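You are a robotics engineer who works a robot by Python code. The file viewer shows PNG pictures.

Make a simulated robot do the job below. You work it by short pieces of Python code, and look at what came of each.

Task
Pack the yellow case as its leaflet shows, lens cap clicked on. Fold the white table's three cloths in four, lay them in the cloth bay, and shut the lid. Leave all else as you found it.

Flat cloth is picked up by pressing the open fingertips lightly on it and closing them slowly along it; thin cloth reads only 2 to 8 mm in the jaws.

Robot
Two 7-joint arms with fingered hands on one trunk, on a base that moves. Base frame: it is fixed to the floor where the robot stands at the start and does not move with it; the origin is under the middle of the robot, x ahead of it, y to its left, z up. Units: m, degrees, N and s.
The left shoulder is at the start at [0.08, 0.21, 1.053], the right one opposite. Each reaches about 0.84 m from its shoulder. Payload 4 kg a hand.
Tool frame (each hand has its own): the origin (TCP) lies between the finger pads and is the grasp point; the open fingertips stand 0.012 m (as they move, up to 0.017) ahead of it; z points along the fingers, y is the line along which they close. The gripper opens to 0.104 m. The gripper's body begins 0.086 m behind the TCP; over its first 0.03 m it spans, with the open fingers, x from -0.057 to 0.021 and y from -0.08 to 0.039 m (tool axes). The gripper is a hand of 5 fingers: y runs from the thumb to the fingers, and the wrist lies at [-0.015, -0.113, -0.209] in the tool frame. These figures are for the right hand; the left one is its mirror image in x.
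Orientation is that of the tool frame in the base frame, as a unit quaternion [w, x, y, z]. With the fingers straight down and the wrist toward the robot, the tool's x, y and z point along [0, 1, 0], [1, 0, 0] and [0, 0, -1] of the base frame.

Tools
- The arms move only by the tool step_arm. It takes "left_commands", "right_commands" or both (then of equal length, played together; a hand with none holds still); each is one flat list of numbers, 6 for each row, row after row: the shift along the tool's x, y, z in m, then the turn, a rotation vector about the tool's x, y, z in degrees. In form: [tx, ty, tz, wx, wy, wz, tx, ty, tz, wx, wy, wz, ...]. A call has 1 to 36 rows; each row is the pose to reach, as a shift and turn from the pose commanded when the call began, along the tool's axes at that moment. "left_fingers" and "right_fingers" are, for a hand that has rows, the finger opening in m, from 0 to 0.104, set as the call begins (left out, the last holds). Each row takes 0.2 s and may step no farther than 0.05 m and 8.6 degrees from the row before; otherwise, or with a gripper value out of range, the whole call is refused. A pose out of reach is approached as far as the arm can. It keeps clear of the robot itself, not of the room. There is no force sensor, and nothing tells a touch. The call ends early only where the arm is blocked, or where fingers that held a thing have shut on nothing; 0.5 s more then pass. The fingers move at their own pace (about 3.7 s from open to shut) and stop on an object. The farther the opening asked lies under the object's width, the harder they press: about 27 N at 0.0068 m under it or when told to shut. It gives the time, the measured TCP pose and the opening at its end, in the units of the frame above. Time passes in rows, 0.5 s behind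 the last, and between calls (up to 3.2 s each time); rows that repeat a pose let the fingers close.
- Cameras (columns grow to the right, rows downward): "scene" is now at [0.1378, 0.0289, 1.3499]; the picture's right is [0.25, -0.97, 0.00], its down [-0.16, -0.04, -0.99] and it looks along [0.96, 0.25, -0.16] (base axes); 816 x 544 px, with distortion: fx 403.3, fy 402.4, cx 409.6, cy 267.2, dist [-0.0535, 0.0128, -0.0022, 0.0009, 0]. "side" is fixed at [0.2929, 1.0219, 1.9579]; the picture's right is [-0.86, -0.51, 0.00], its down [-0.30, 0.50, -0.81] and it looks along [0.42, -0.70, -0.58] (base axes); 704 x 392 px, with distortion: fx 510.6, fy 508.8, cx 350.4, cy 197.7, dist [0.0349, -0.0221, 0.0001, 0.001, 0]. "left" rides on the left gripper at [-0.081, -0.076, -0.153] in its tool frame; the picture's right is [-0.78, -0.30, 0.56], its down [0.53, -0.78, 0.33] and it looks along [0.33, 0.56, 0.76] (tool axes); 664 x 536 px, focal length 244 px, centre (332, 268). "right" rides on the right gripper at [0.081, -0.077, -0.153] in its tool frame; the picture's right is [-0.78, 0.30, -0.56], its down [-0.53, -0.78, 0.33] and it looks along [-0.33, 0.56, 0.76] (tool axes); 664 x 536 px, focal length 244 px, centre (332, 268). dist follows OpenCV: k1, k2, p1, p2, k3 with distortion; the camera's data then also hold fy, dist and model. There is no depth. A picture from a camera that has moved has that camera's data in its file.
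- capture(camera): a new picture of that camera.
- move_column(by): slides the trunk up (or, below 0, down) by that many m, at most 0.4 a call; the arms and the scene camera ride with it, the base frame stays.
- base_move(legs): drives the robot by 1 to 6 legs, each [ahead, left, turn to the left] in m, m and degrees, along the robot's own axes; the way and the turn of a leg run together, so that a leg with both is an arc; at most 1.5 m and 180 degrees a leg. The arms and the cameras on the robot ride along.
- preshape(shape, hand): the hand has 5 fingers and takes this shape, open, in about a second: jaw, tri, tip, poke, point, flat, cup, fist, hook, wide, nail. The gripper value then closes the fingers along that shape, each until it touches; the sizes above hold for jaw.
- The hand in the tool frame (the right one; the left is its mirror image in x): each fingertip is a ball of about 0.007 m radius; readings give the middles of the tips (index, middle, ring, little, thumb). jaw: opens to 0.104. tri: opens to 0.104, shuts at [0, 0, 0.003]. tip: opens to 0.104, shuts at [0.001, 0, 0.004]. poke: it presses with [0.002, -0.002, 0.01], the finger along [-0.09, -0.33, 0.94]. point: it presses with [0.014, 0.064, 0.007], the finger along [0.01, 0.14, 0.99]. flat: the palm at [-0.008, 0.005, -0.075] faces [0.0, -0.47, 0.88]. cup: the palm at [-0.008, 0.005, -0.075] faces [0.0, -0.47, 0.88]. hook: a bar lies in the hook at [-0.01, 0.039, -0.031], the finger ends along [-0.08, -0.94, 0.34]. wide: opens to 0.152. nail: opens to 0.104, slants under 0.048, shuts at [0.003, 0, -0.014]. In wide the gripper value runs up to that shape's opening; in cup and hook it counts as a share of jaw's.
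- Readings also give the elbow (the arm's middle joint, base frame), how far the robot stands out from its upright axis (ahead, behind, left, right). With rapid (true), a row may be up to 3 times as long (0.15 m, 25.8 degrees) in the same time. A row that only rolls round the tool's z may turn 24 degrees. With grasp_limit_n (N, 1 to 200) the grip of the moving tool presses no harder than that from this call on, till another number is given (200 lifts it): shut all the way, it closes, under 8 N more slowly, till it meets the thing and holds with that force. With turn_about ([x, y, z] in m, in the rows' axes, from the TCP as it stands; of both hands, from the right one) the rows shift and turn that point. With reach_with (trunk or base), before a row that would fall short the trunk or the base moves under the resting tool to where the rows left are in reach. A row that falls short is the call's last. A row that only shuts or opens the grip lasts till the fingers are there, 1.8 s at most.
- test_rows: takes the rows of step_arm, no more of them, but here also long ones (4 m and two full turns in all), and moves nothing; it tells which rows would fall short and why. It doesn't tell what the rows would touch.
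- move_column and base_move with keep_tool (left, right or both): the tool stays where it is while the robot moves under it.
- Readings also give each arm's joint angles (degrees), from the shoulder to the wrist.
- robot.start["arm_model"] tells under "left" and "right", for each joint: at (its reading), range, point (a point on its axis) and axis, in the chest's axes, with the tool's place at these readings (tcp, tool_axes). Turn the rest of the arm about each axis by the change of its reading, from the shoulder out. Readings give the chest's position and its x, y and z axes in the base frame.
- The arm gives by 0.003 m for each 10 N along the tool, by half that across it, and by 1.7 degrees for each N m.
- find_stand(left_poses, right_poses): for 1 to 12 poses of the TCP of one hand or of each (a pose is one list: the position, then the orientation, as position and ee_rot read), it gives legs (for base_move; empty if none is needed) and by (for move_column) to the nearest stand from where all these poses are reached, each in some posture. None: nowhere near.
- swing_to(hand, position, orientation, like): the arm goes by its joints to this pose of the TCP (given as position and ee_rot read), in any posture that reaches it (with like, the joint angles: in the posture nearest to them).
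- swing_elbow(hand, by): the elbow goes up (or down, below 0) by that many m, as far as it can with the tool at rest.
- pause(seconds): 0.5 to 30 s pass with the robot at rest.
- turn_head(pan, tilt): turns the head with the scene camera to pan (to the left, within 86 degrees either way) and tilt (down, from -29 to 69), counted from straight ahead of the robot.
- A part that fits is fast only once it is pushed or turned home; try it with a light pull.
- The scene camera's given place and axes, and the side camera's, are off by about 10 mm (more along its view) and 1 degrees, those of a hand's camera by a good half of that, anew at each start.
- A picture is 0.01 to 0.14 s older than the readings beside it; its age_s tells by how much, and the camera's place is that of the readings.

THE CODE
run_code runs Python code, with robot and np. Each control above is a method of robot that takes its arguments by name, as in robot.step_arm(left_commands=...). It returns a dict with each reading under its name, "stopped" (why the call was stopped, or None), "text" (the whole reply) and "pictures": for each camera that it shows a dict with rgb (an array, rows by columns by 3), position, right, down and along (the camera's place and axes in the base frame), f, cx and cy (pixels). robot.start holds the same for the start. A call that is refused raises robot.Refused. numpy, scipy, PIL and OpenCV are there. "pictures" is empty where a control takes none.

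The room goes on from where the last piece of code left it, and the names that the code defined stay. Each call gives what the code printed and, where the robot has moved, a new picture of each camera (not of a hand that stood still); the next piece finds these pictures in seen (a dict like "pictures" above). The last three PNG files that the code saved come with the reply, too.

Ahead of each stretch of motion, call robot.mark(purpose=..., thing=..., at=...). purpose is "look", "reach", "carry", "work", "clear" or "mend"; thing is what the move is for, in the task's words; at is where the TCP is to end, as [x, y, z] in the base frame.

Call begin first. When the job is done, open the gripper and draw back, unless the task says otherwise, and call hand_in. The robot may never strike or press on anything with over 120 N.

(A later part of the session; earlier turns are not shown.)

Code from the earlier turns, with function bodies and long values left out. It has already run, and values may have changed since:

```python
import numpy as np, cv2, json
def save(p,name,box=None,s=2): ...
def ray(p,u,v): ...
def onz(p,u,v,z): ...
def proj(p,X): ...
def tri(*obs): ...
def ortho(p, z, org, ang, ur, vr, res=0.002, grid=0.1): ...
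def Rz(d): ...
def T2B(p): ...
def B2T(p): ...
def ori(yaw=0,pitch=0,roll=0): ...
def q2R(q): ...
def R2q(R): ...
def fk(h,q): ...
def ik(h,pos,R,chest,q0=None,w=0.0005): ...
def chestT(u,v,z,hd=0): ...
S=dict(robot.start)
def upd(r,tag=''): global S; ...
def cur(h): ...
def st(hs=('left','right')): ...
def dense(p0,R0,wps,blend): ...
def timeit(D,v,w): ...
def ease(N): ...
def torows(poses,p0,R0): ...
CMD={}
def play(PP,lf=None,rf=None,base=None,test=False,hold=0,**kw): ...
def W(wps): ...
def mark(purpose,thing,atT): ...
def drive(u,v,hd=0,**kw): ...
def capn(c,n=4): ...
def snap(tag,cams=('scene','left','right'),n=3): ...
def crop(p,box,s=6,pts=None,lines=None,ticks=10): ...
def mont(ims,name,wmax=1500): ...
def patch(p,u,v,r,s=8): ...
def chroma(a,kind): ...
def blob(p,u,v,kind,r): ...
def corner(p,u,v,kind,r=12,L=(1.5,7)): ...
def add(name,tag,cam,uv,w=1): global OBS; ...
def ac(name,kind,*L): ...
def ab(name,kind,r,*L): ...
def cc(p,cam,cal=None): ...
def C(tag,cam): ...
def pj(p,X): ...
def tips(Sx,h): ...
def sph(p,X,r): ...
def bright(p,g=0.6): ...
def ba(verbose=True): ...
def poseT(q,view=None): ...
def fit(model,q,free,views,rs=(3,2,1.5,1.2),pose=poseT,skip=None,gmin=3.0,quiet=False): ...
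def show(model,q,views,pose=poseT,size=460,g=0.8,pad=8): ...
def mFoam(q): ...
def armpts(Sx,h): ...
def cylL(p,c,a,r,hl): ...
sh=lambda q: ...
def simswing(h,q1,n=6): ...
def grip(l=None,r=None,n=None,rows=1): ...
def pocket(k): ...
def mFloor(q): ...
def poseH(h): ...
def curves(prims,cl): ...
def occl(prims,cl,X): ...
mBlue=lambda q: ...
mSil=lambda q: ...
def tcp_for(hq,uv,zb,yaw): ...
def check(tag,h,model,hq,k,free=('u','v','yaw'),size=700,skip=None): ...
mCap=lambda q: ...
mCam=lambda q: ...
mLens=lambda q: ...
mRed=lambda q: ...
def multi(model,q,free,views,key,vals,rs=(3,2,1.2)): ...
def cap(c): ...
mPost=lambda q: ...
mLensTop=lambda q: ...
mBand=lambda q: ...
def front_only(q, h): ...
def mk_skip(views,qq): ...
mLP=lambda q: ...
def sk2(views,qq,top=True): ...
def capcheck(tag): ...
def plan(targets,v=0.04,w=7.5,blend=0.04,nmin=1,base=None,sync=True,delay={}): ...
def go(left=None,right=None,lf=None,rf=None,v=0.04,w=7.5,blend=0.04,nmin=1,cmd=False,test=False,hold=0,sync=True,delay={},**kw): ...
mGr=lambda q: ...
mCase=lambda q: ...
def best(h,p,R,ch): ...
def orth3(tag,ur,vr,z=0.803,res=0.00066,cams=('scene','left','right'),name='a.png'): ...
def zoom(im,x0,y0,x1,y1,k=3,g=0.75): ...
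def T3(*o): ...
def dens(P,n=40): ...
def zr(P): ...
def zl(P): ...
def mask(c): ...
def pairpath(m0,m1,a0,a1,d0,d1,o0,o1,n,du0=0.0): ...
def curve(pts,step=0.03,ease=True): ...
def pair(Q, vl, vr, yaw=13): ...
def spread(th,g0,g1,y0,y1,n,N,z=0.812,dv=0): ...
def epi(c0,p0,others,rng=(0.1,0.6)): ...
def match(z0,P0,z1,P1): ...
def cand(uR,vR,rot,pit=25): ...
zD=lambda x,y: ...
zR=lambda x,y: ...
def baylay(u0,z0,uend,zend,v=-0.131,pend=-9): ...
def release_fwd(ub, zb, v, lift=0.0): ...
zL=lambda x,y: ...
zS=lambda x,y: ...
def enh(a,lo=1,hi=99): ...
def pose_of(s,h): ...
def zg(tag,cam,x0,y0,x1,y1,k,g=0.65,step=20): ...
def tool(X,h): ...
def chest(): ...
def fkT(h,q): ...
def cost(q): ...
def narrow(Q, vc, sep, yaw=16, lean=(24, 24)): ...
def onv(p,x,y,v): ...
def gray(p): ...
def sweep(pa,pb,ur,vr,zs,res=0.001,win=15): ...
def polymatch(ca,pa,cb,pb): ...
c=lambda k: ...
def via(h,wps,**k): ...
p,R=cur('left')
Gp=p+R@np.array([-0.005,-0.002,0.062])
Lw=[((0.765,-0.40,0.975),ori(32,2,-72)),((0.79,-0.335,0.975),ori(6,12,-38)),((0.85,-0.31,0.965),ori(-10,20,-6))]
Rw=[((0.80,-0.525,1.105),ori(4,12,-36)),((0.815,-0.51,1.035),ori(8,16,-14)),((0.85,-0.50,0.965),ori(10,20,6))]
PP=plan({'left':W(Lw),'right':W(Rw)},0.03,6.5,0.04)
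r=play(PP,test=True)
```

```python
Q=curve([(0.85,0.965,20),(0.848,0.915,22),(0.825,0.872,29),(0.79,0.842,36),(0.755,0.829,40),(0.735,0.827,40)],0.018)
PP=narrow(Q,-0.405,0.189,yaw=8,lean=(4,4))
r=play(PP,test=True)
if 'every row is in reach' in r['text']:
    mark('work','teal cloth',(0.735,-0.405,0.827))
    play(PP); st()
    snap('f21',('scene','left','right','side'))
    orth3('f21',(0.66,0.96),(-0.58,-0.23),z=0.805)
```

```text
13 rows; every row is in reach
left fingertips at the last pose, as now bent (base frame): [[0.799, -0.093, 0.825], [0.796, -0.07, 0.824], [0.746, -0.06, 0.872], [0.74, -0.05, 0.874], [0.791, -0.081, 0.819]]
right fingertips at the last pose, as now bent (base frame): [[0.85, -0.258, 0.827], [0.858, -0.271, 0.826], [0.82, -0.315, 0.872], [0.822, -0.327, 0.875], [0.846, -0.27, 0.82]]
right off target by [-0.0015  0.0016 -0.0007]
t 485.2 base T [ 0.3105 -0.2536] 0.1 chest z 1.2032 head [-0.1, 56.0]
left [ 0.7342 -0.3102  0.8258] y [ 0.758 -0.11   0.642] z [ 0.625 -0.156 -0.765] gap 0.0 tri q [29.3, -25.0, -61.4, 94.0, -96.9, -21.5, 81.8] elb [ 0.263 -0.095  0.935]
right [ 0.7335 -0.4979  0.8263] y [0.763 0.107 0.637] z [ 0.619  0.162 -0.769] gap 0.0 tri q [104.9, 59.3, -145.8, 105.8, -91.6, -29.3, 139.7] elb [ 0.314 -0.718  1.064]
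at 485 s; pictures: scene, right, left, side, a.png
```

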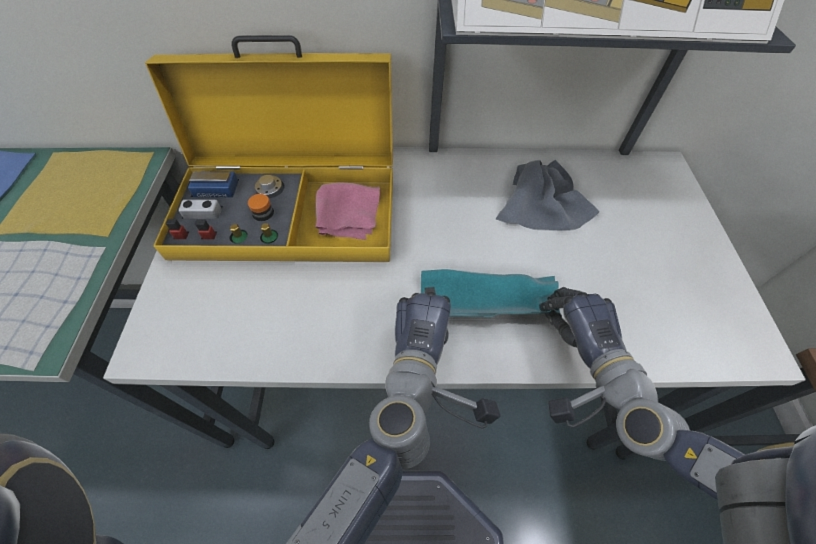

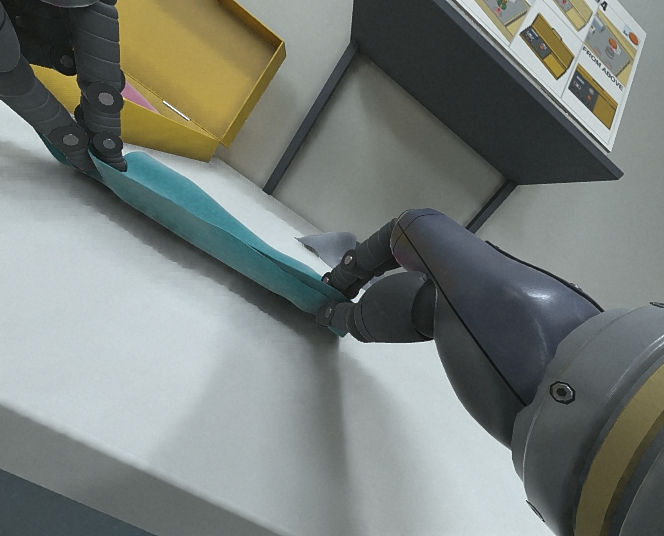

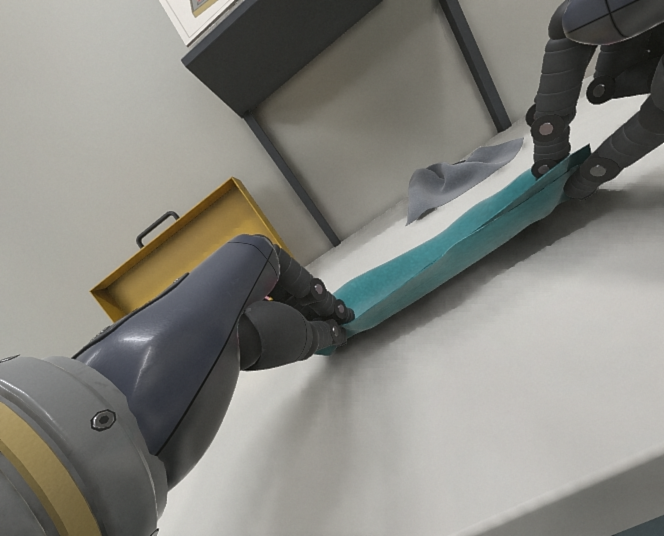

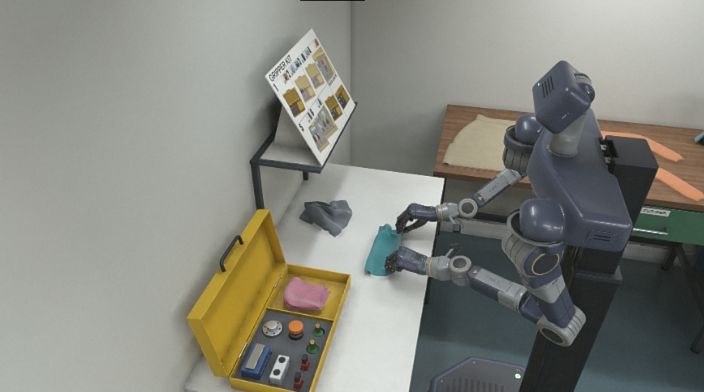

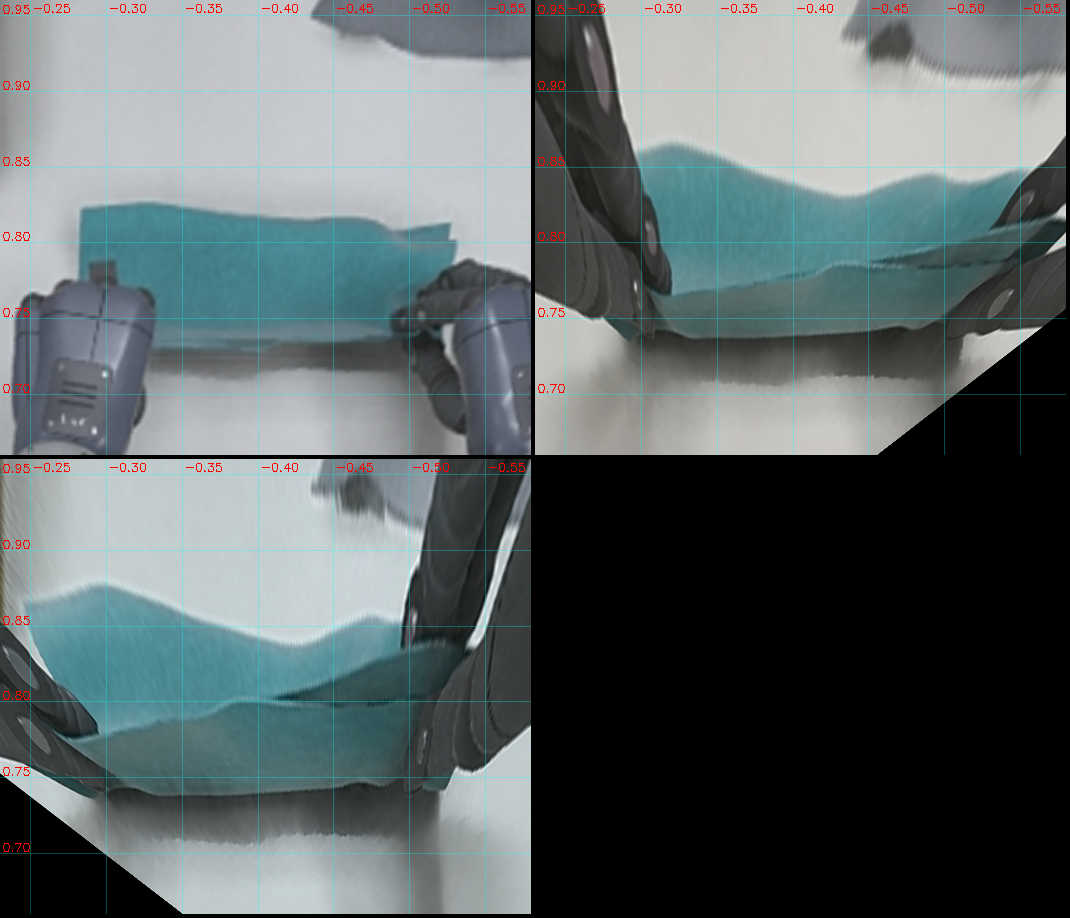

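```python
Lw=[((0.705,-0.308,0.829),ori(-8,40,-4),0.012),((0.70,-0.305,0.87),ori(-20,28,-2),0.025),((0.76,-0.405,0.885),ori(-90,0.7,0))]
Rw=[((0.705,-0.502,0.829),ori(8,40,4),0.012),((0.70,-0.53,0.87),ori(8,32,6),0.025),((0.76,-0.70,0.93),ori(8,15,10))]
PP=plan({'left':W(Lw),'right':W(Rw)},0.035,7.5,0.02,1,dict(CMD))
r=play(PP,test=True,base=dict(CMD))
```

```text
16 rows; right hand would fall short: row 2, 3, 4, 5, 11, 12, 13, 14, 15, 16 (row 2: joint 1, 3 at its end (1 is at the shoulder); short by 0.004 m and 0.0 degrees; another posture of the arm reaches the last pose; with reach_with the robot looks for a place from which the rows are in reach)
left fingertips at the last pose, as now bent (base frame): [[0.836, -0.172, 0.88], [0.858, -0.165, 0.88], [0.868, -0.155, 0.949], [0.878, -0.15, 0.954], [0.845, -0.162, 0.88]]
right fingertips at the last pose, as now bent (base frame): [[0.931, -0.442, 0.929], [0.938, -0.456, 0.925], [0.927, -0.495, 0.987], [0.93, -0.507, 0.99], [0.925, -0.455, 0.925]]
at 485 s; pictures: scene, side
```

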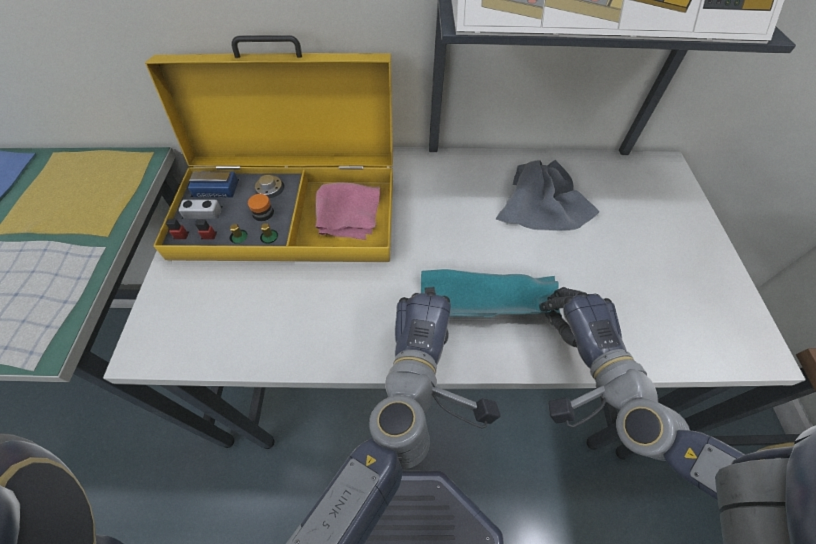

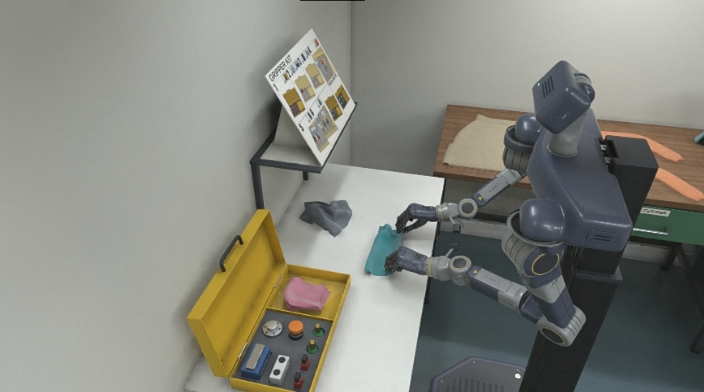

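```python
for Rw in ([((0.715,-0.535,0.829),ori(8,34,4),0.012),((0.72,-0.56,0.87),ori(10,22,6),0.025),((0.78,-0.66,0.93),ori(8,10,10))],
           [((0.712,-0.51,0.829),ori(14,34,10),0.012),((0.715,-0.54,0.87),ori(18,22,14),0.025),((0.78,-0.64,0.93),ori(14,10,14))],
           [((0.712,-0.51,0.829),ori(4,32,4),0.012),((0.715,-0.53,0.87),ori(0,18,6),0.025),((0.80,-0.62,0.93),ori(0,8,10))],
           [((0.712,-0.52,0.829),ori(4,36,14),0.012),((0.715,-0.55,0.87),ori(0,24,20),0.025),((0.80,-0.63,0.93),ori(0,8,20))]):
    via('right',Rw)
```

```text
right every row is in reach
right right hand would fall short: row 4, 5, 6, 7, 8, 9 (row 4: joint 3, 7 at its end (1 is at the shoulder); short by 0.017 m and 5.0 degrees; another posture of the arm reaches the last pose; with reach_with the robot looks for a plac
right right hand would fall short: row 7 (row 7: the arm would meet the robot's body; short by 0.017 m and 1.0 degrees; another posture of the arm reaches the last pose; with reach_with the robot looks for a place from which the rows ar
right right hand would fall short: row 6 (row 6: joint 7 at its end (1 is at the shoulder); short by 0.017 m and 3.0 degrees; another posture of the arm reaches the last pose; with reach_with the robot looks for a place from which the r
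at 485 s; pictures: scene, side
```

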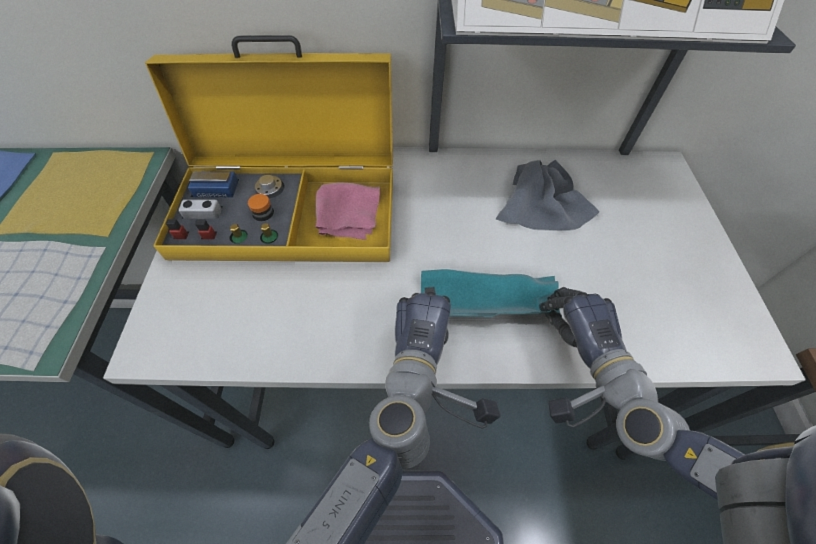

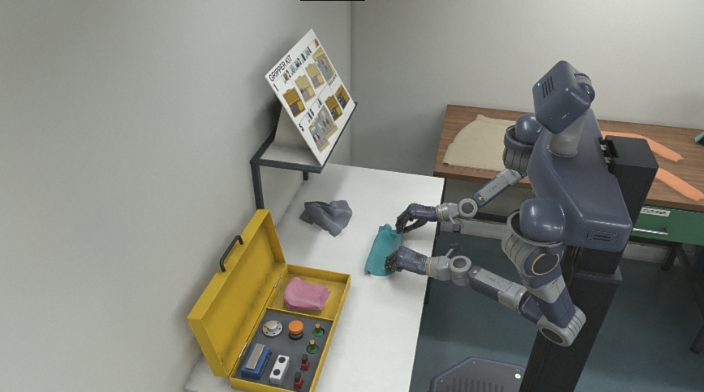

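```python
Lw=[((0.712,-0.268,0.829),ori(-8,36,-4),0.014),((0.715,-0.27,0.872),ori(-22,24,-2),0.025),((0.755,-0.405,0.885),ori(-90,0.7,0))]
Rw=[((0.715,-0.543,0.829),ori(8,34,4),0.014),((0.72,-0.565,0.87),ori(10,22,6),0.025),((0.78,-0.67,0.93),ori(8,10,10))]
base=dict(CMD)
PP=plan({'left':W(Lw),'right':W(Rw)},0.035,7.5,0.02,1,base,False,{'left':4,'right':4})
r=play(PP,test=True,base=base)
if 'every row is in reach' in r['text']:
    mark('clear','teal cloth',(0.755,-0.405,0.885))
    A={h:PP[h][:10] for h in PP}; B_={h:PP[h][10:] for h in PP}
    print([B2T(p[0]).round(3) for p in PP['left'][8:12]])
    play(A,lf=0.028,rf=0.028,base=base)
    play(B_,lf=0.06,rf=0.05,base=dict(CMD))
    st()
    snap('f22',('scene','left','right','side'))
    orth3('f22',(0.64,0.90),(-0.58,-0.23),z=0.805)
```

```text
21 rows; every row is in reach
left fingertips at the last pose, as now bent (base frame): [[0.831, -0.173, 0.88], [0.853, -0.167, 0.88], [0.863, -0.157, 0.949], [0.873, -0.151, 0.954], [0.841, -0.163, 0.88]]
right fingertips at the last pose, as now bent (base frame): [[0.941, -0.408, 0.928], [0.948, -0.421, 0.925], [0.942, -0.458, 0.989], [0.946, -0.47, 0.991], [0.935, -0.421, 0.926]]
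[array([ 0.714, -0.269,  0.853]), array([ 0.716, -0.274,  0.866]), array([ 0.719, -0.283,  0.873]), array([ 0.723, -0.296,  0.875])]
left off target by [ 0.0013  0.0024 -0.0014]
right off target by [ 0.0005 -0.0022  0.0001]
left off target by [ 0.0013  0.0028 -0.0018]
right off target by [ 0.0003 -0.0022 -0.0001]
t 491.6 base T [ 0.3105 -0.2536] 0.1 chest z 1.1997 head [-0.1, 56.0]
left [ 0.7563 -0.4022  0.8832] y [ 0.002 -1.     0.007] z [ 0.003 -0.007 -1.   ] gap 0.0585 tri q [-14.1, 44.4, -32.5, 71.9, 48.2, -81.4, -40.8] elb [ 0.584 -0.079  0.974]
right [ 0.7803 -0.6722  0.9299] y [0.975 0.138 0.172] z [ 0.144  0.191 -0.971] gap 0.0495 tri q [91.9, 95.1, -113.5, 93.5, -50.8, 23.9, 147.4] elb [ 0.365 -0.76   1.234]
at 492 s; pictures: scene, right, left, side, a.png
```

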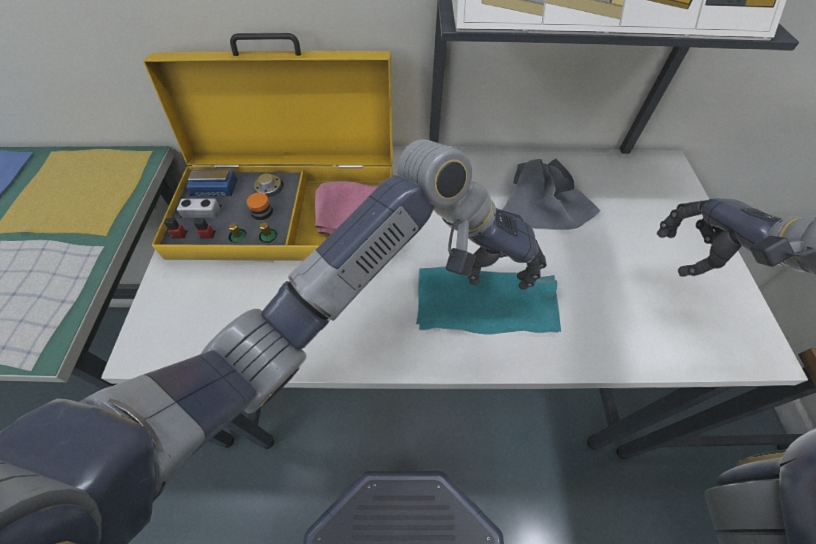

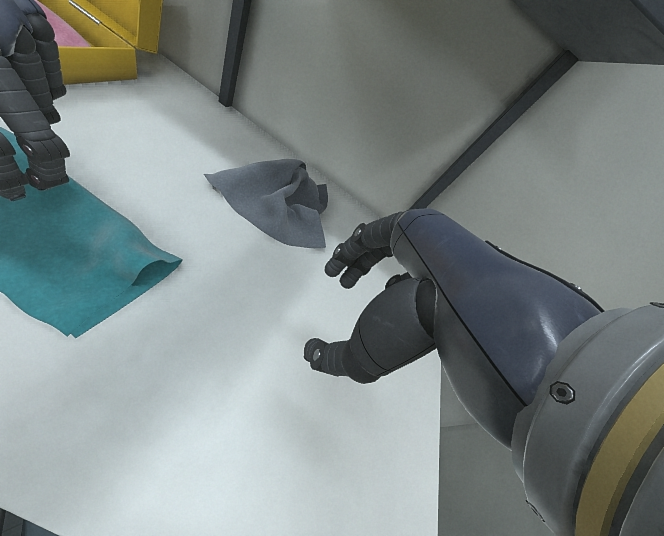

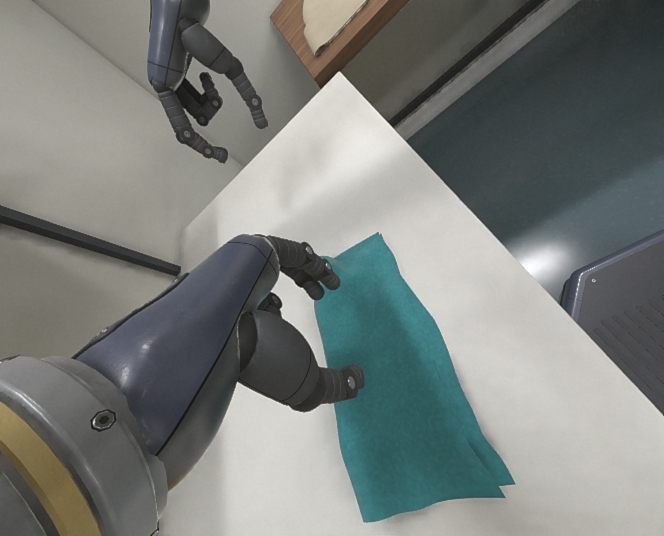

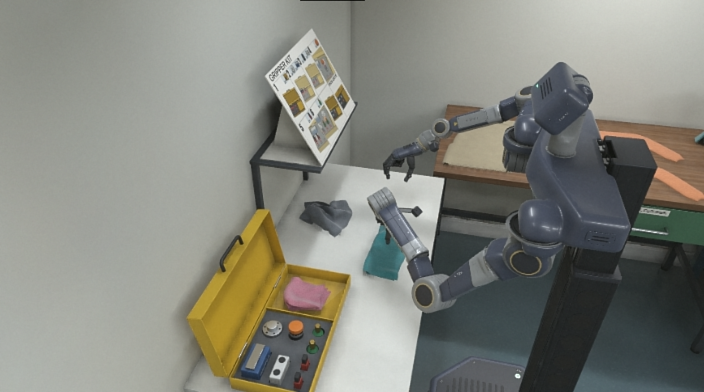

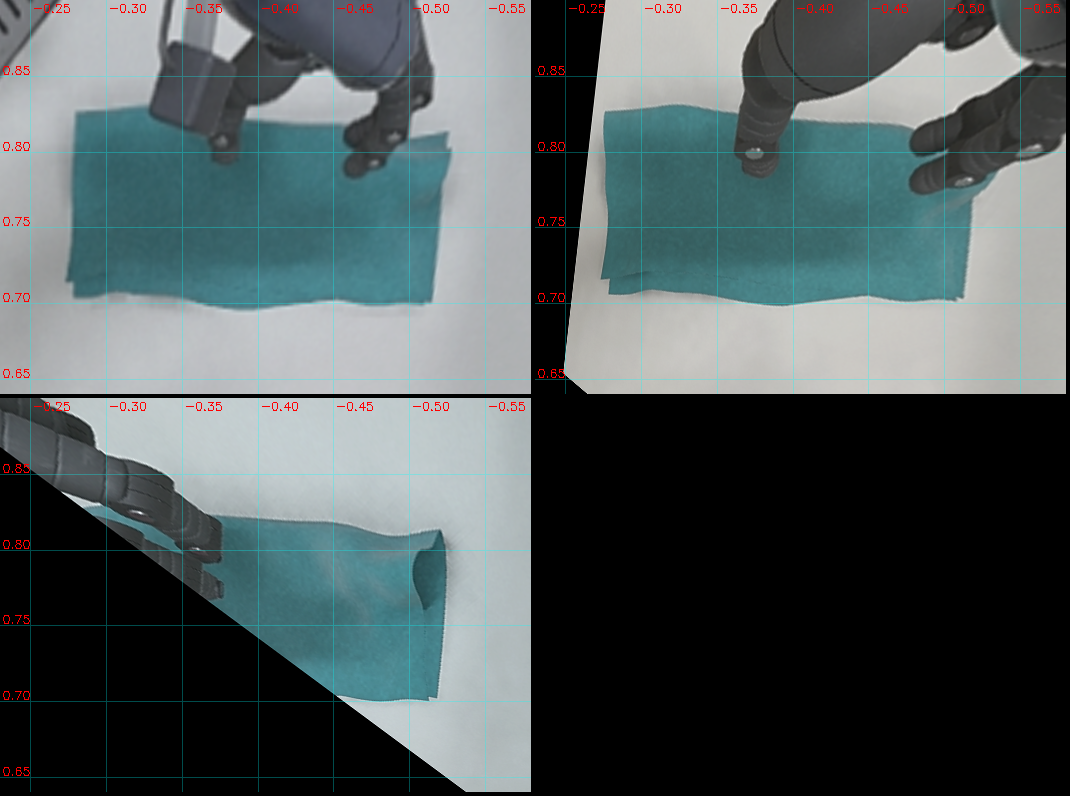

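```python
Pc=(0.758,-0.400); Rc=ori(-91,1.0,0)
mark('reach','teal cloth',(*Pc,0.811))
zs=[0.868,0.85,0.835,0.824,0.817,0.813,0.8112,0.8108]
play({'left':[(T2B((*Pc,z)),Rc) for z in zs]})
print(B2T(cur('left')[0]))
snap('f23',('left',))
mark('work','teal cloth',(*Pc,0.811))
play({'left':[(T2B((*Pc,0.8110)),Rc)]},base={'left':CMD['left']},lf=0.0,hold=11,grasp_limit_n=15)
st(['left']); print([S['left_fingertips'][i] for i in (0,1,4)])
snap('f24',('scene','left','right','side'))
mont([zg('f23','left',200,130,600,536,2),zg('f24','left',200,130,600,536,2),zg('f24','scene',400,240,590,350,4),zg('f24','right',0,120,220,350,3)],'a.png',1650)
```

```text
left off target by [ 0.0006 -0.0003  0.002 ]
[ 0.7586 -0.4003  0.8128]
left off target by [ 0.0006 -0.001   0.0023]
t 498.7 base T [ 0.3105 -0.2536] 0.1 chest z 1.1997 head [-0.1, 56.0]
left [ 0.7586 -0.401   0.8133] y [-0.014 -1.     0.022] z [ 0.001 -0.022 -1.   ] gap 0.0 tri q [-14.2, 39.4, -32.6, 64.5, 48.8, -72.6, -49.9] elb [ 0.564 -0.075  0.957]
[[-0.0093, 0.0016, 0.0043], [0.0129, 0.0017, 0.0038], [0.0006, -0.0105, 0.0043]]
at 499 s; pictures: scene, left, side, a.png
```

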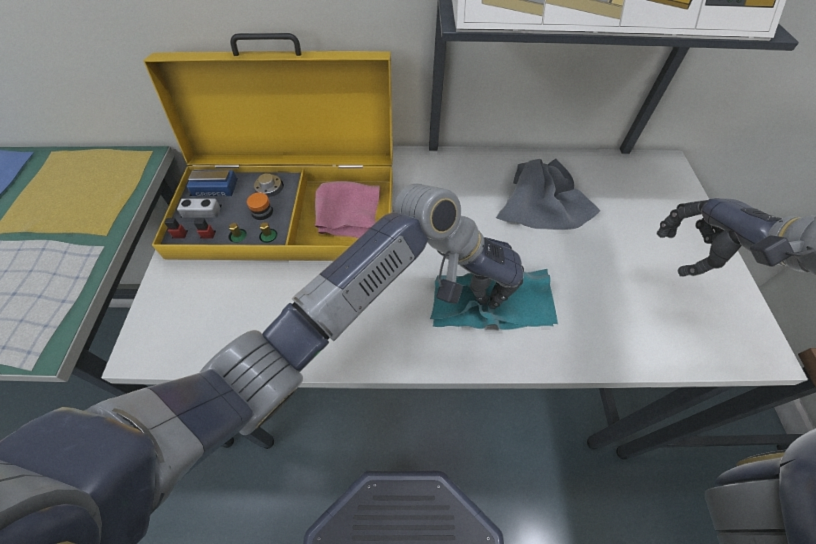

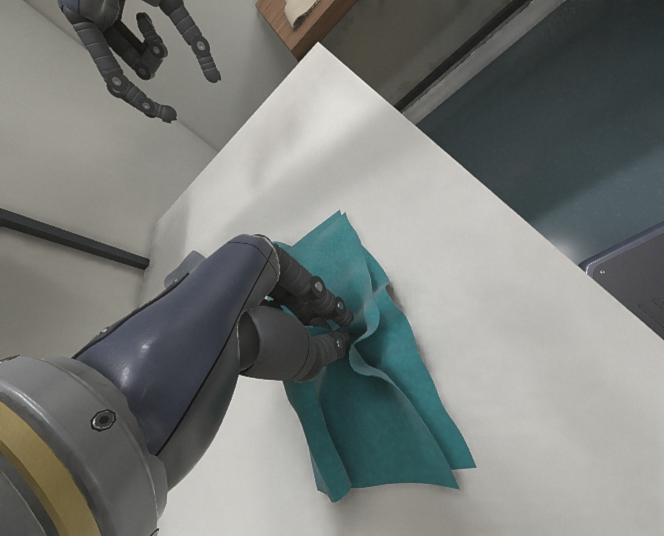

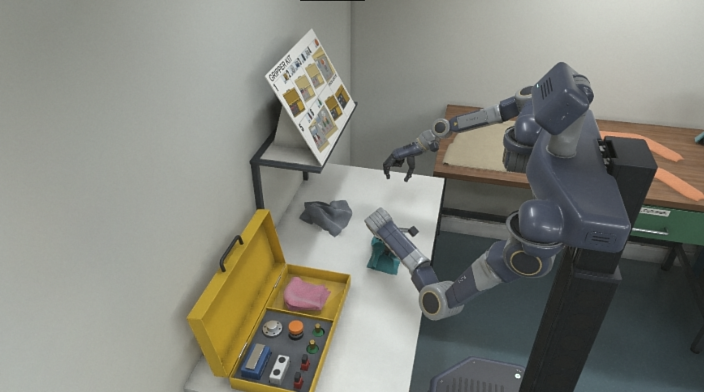

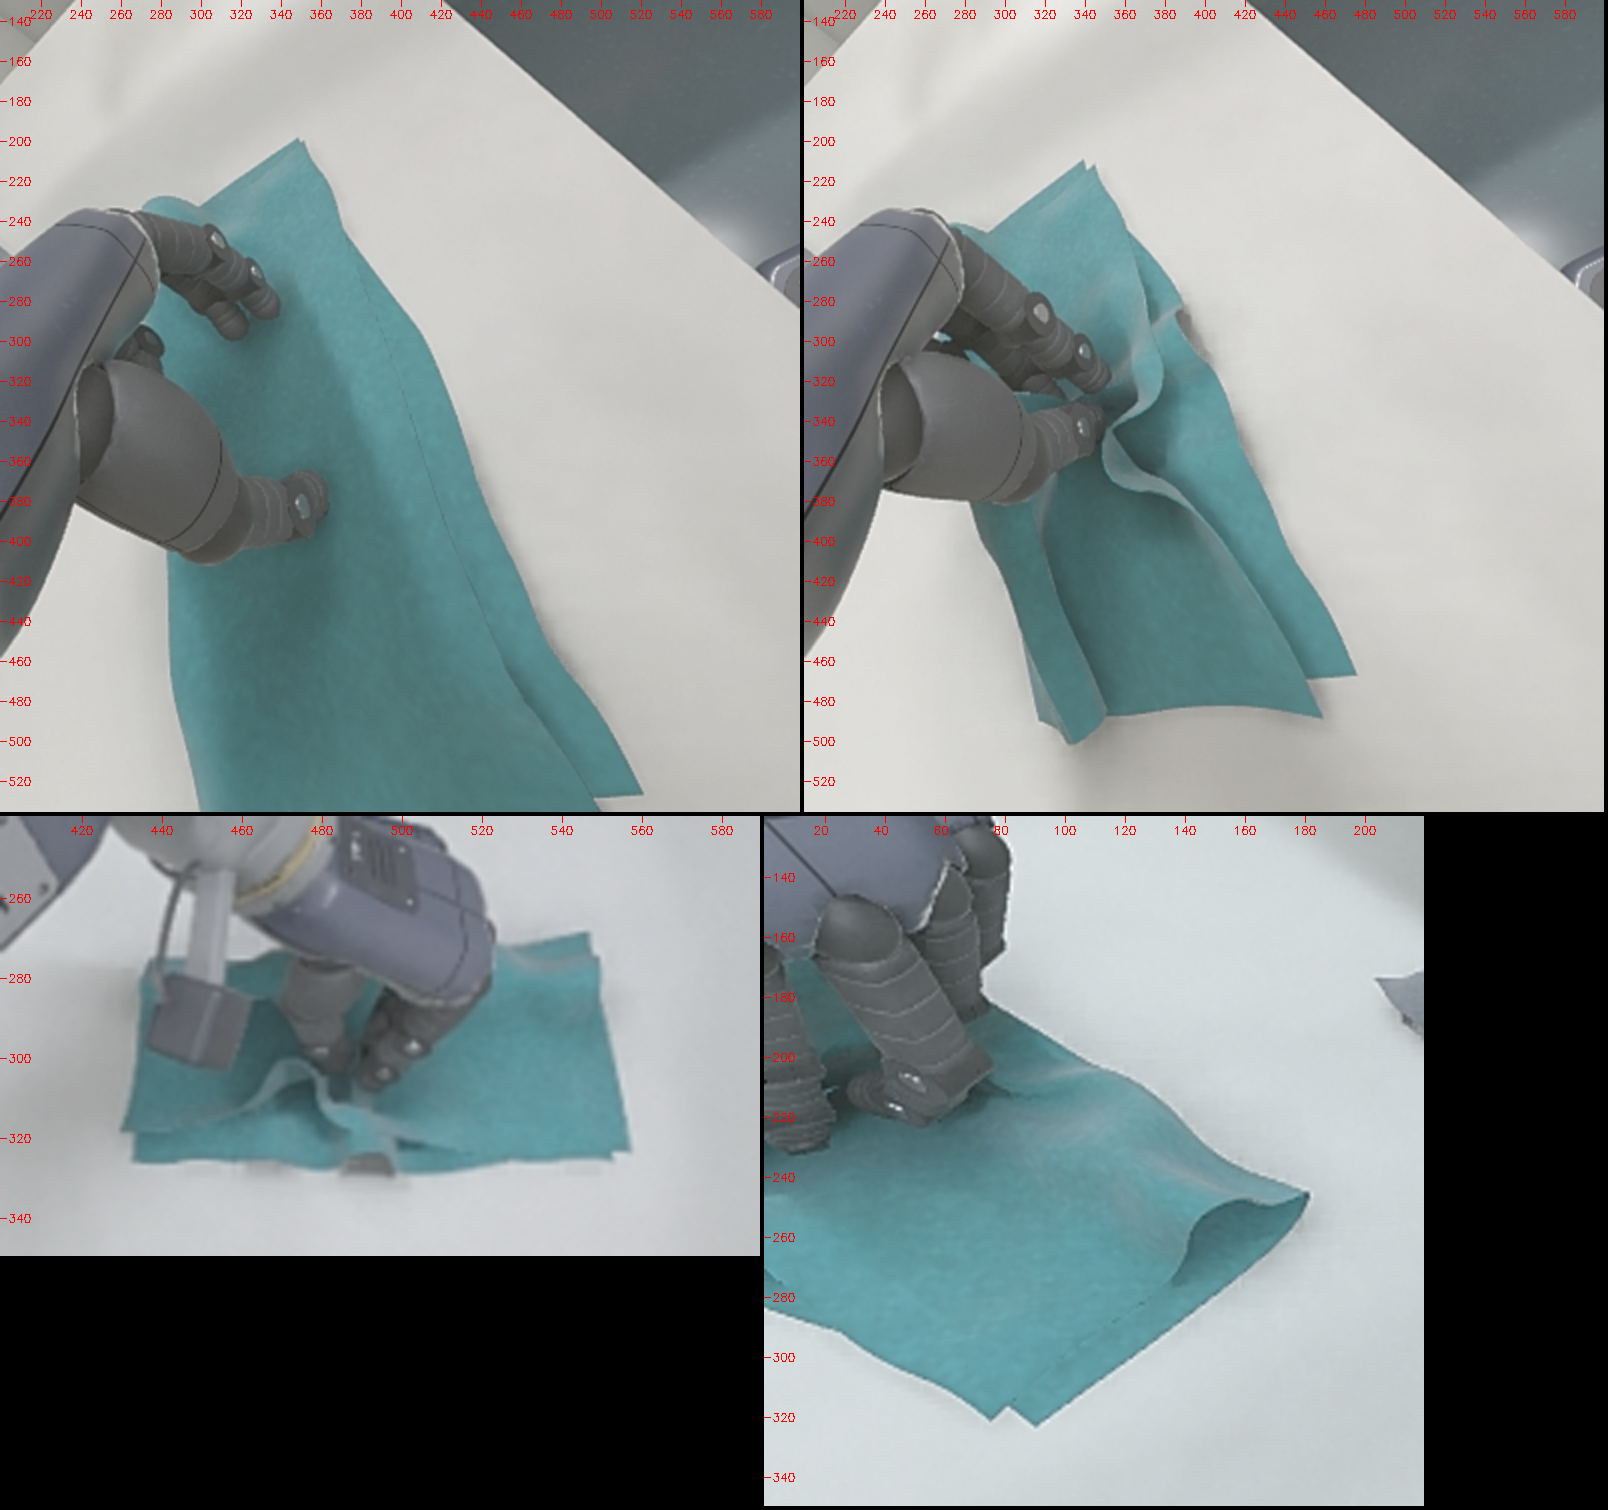

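```python
mark('carry','teal cloth',(*Pc,0.85))
play({'left':[(T2B((*Pc,z)),Rc) for z in (0.815,0.822,0.831,0.841,0.85)]},base={'left':CMD['left']})
snap('f25',('scene','left','right','side'))
mont([zg('f25','left',200,130,600,536,2),zg('f25','scene',400,240,590,350,4),zg('f25','right',0,100,220,350,3),zg('f25','side',350,215,420,290,8)],'a.png',1650)
```

```text
at 501 s; pictures: scene, left, side, a.png
```

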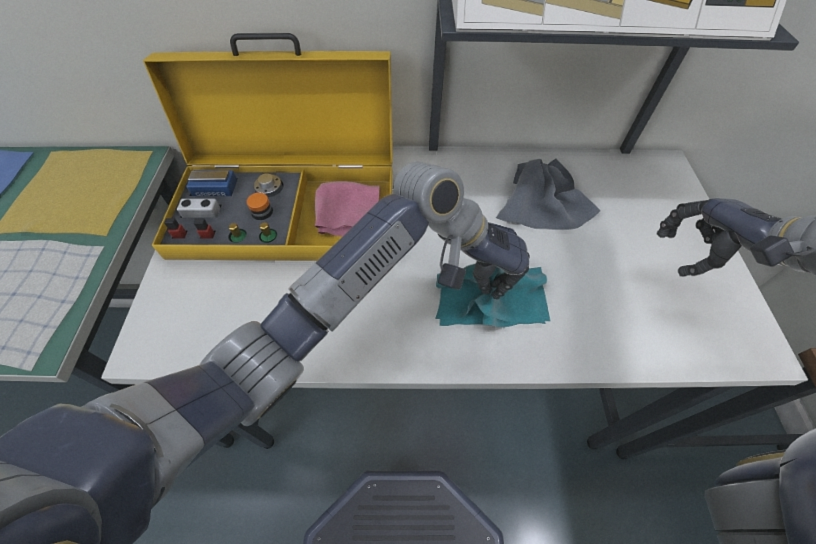

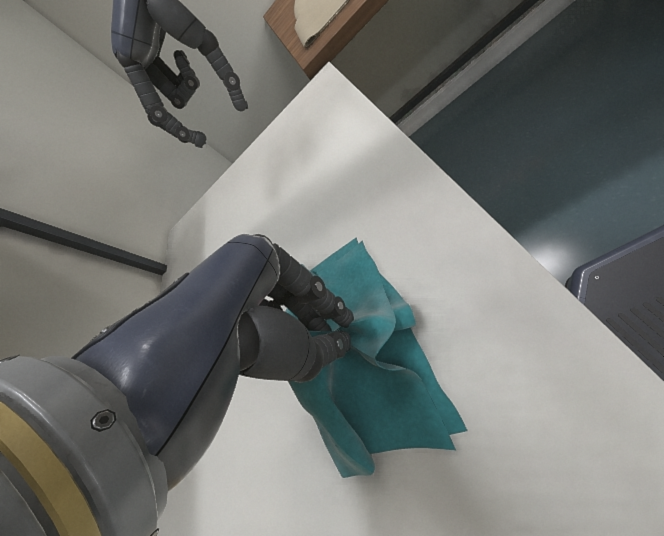

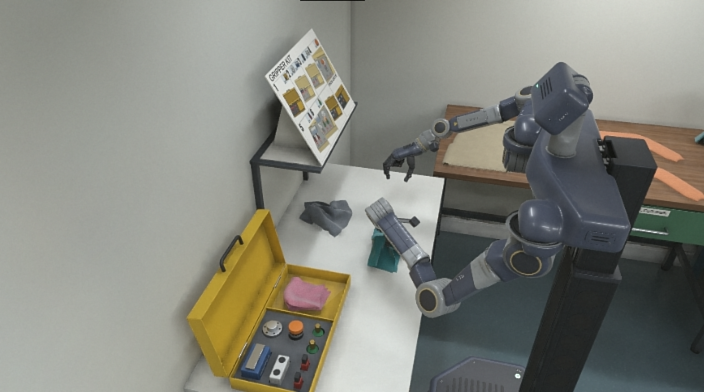

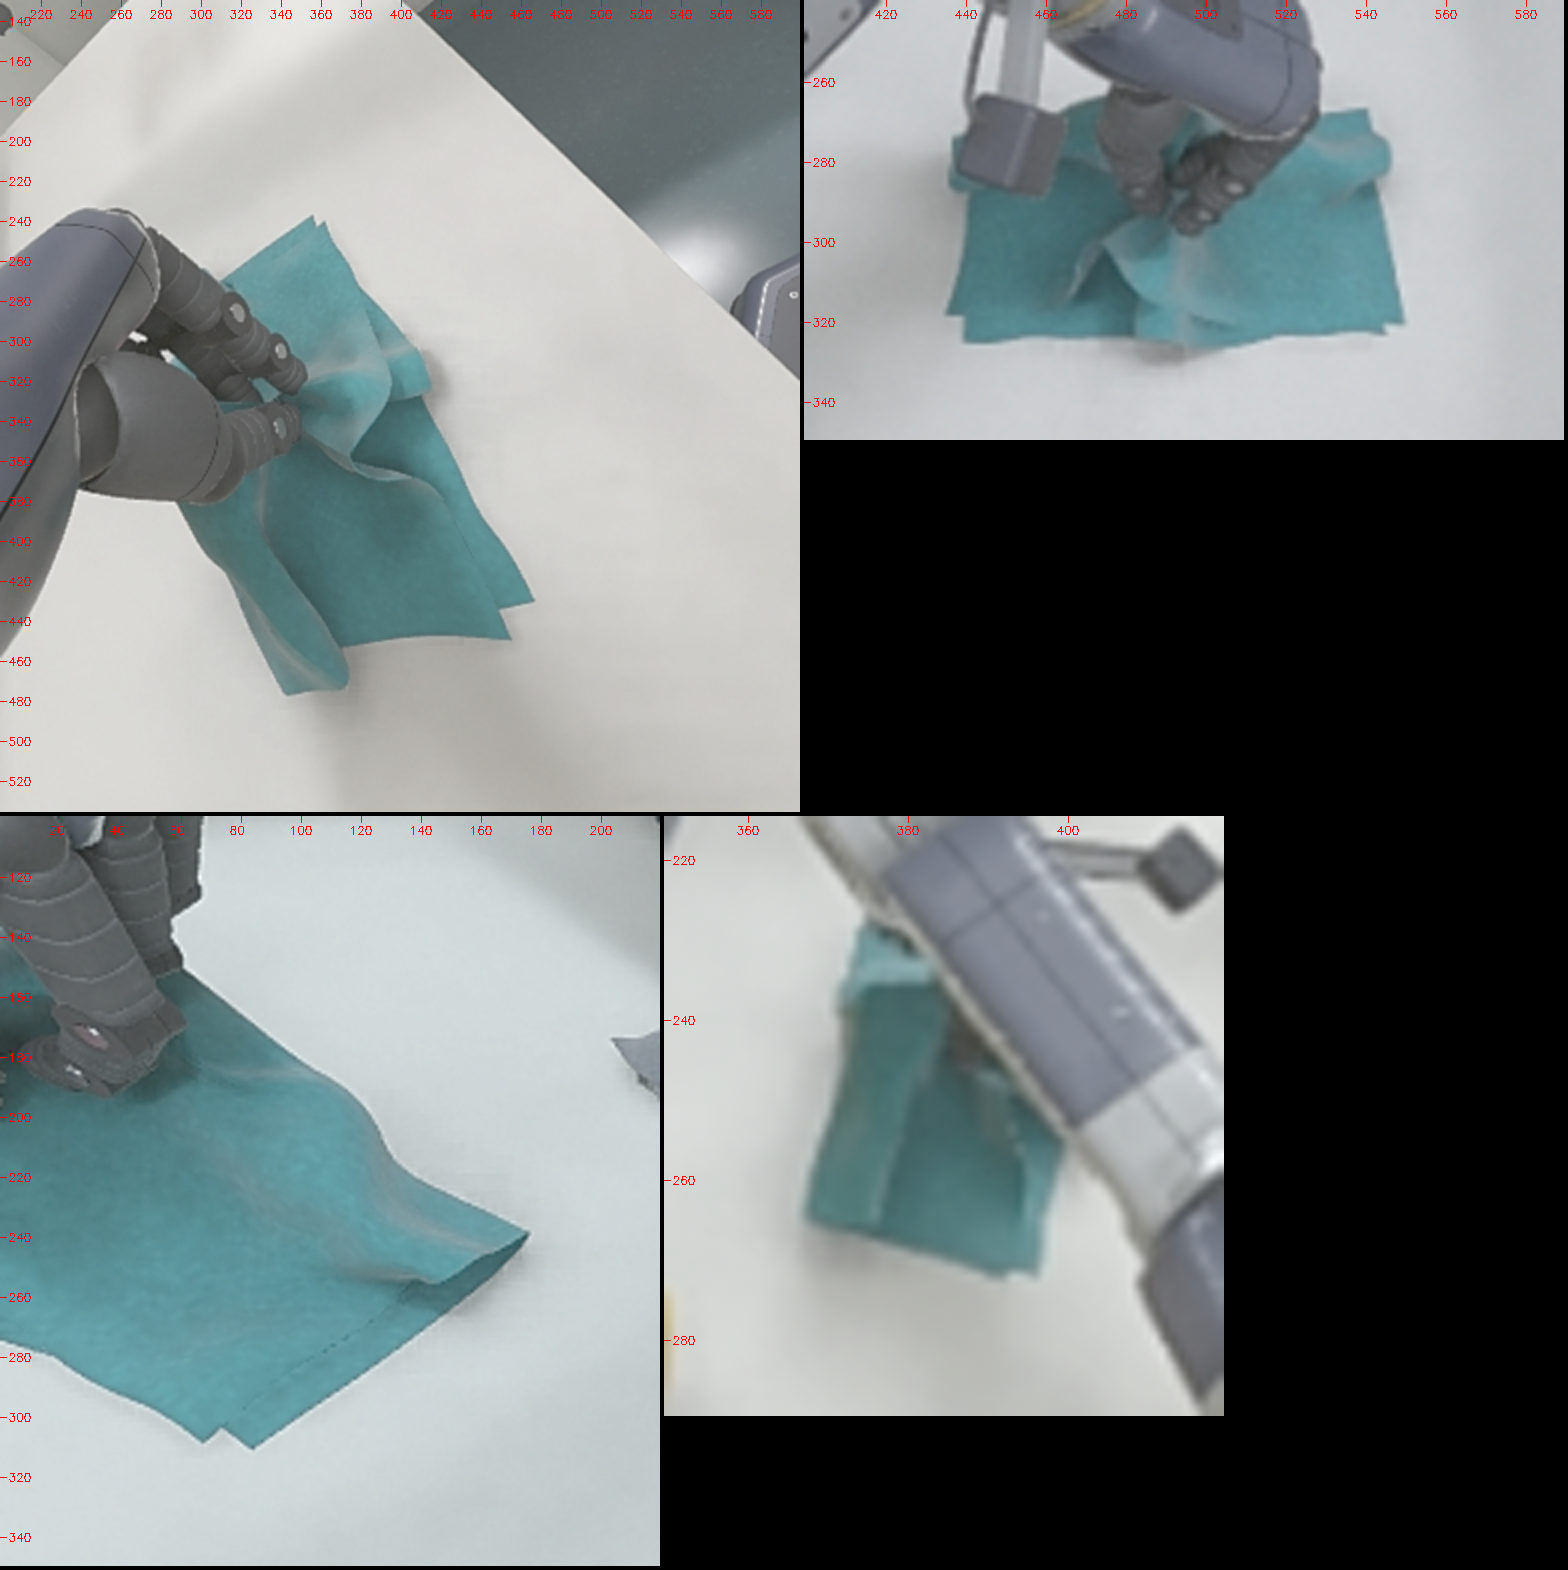

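```python
mark('carry','teal cloth',(*Pc,0.925))
play({'left':[(T2B((*Pc,z)),Rc) for z in (0.858,0.872,0.888,0.904,0.917,0.925)]},base={'left':CMD['left']})
snap('f26',('scene','left','right','side'))
mont([zg('f26','left',240,230,500,480,3),zg('f26','scene',430,230,570,340,5),zg('f26','right',0,40,220,320,3),zg('f26','side',350,205,420,280,8)],'a.png',1650)
```

```text
at 503 s; pictures: scene, left, side, a.png
```

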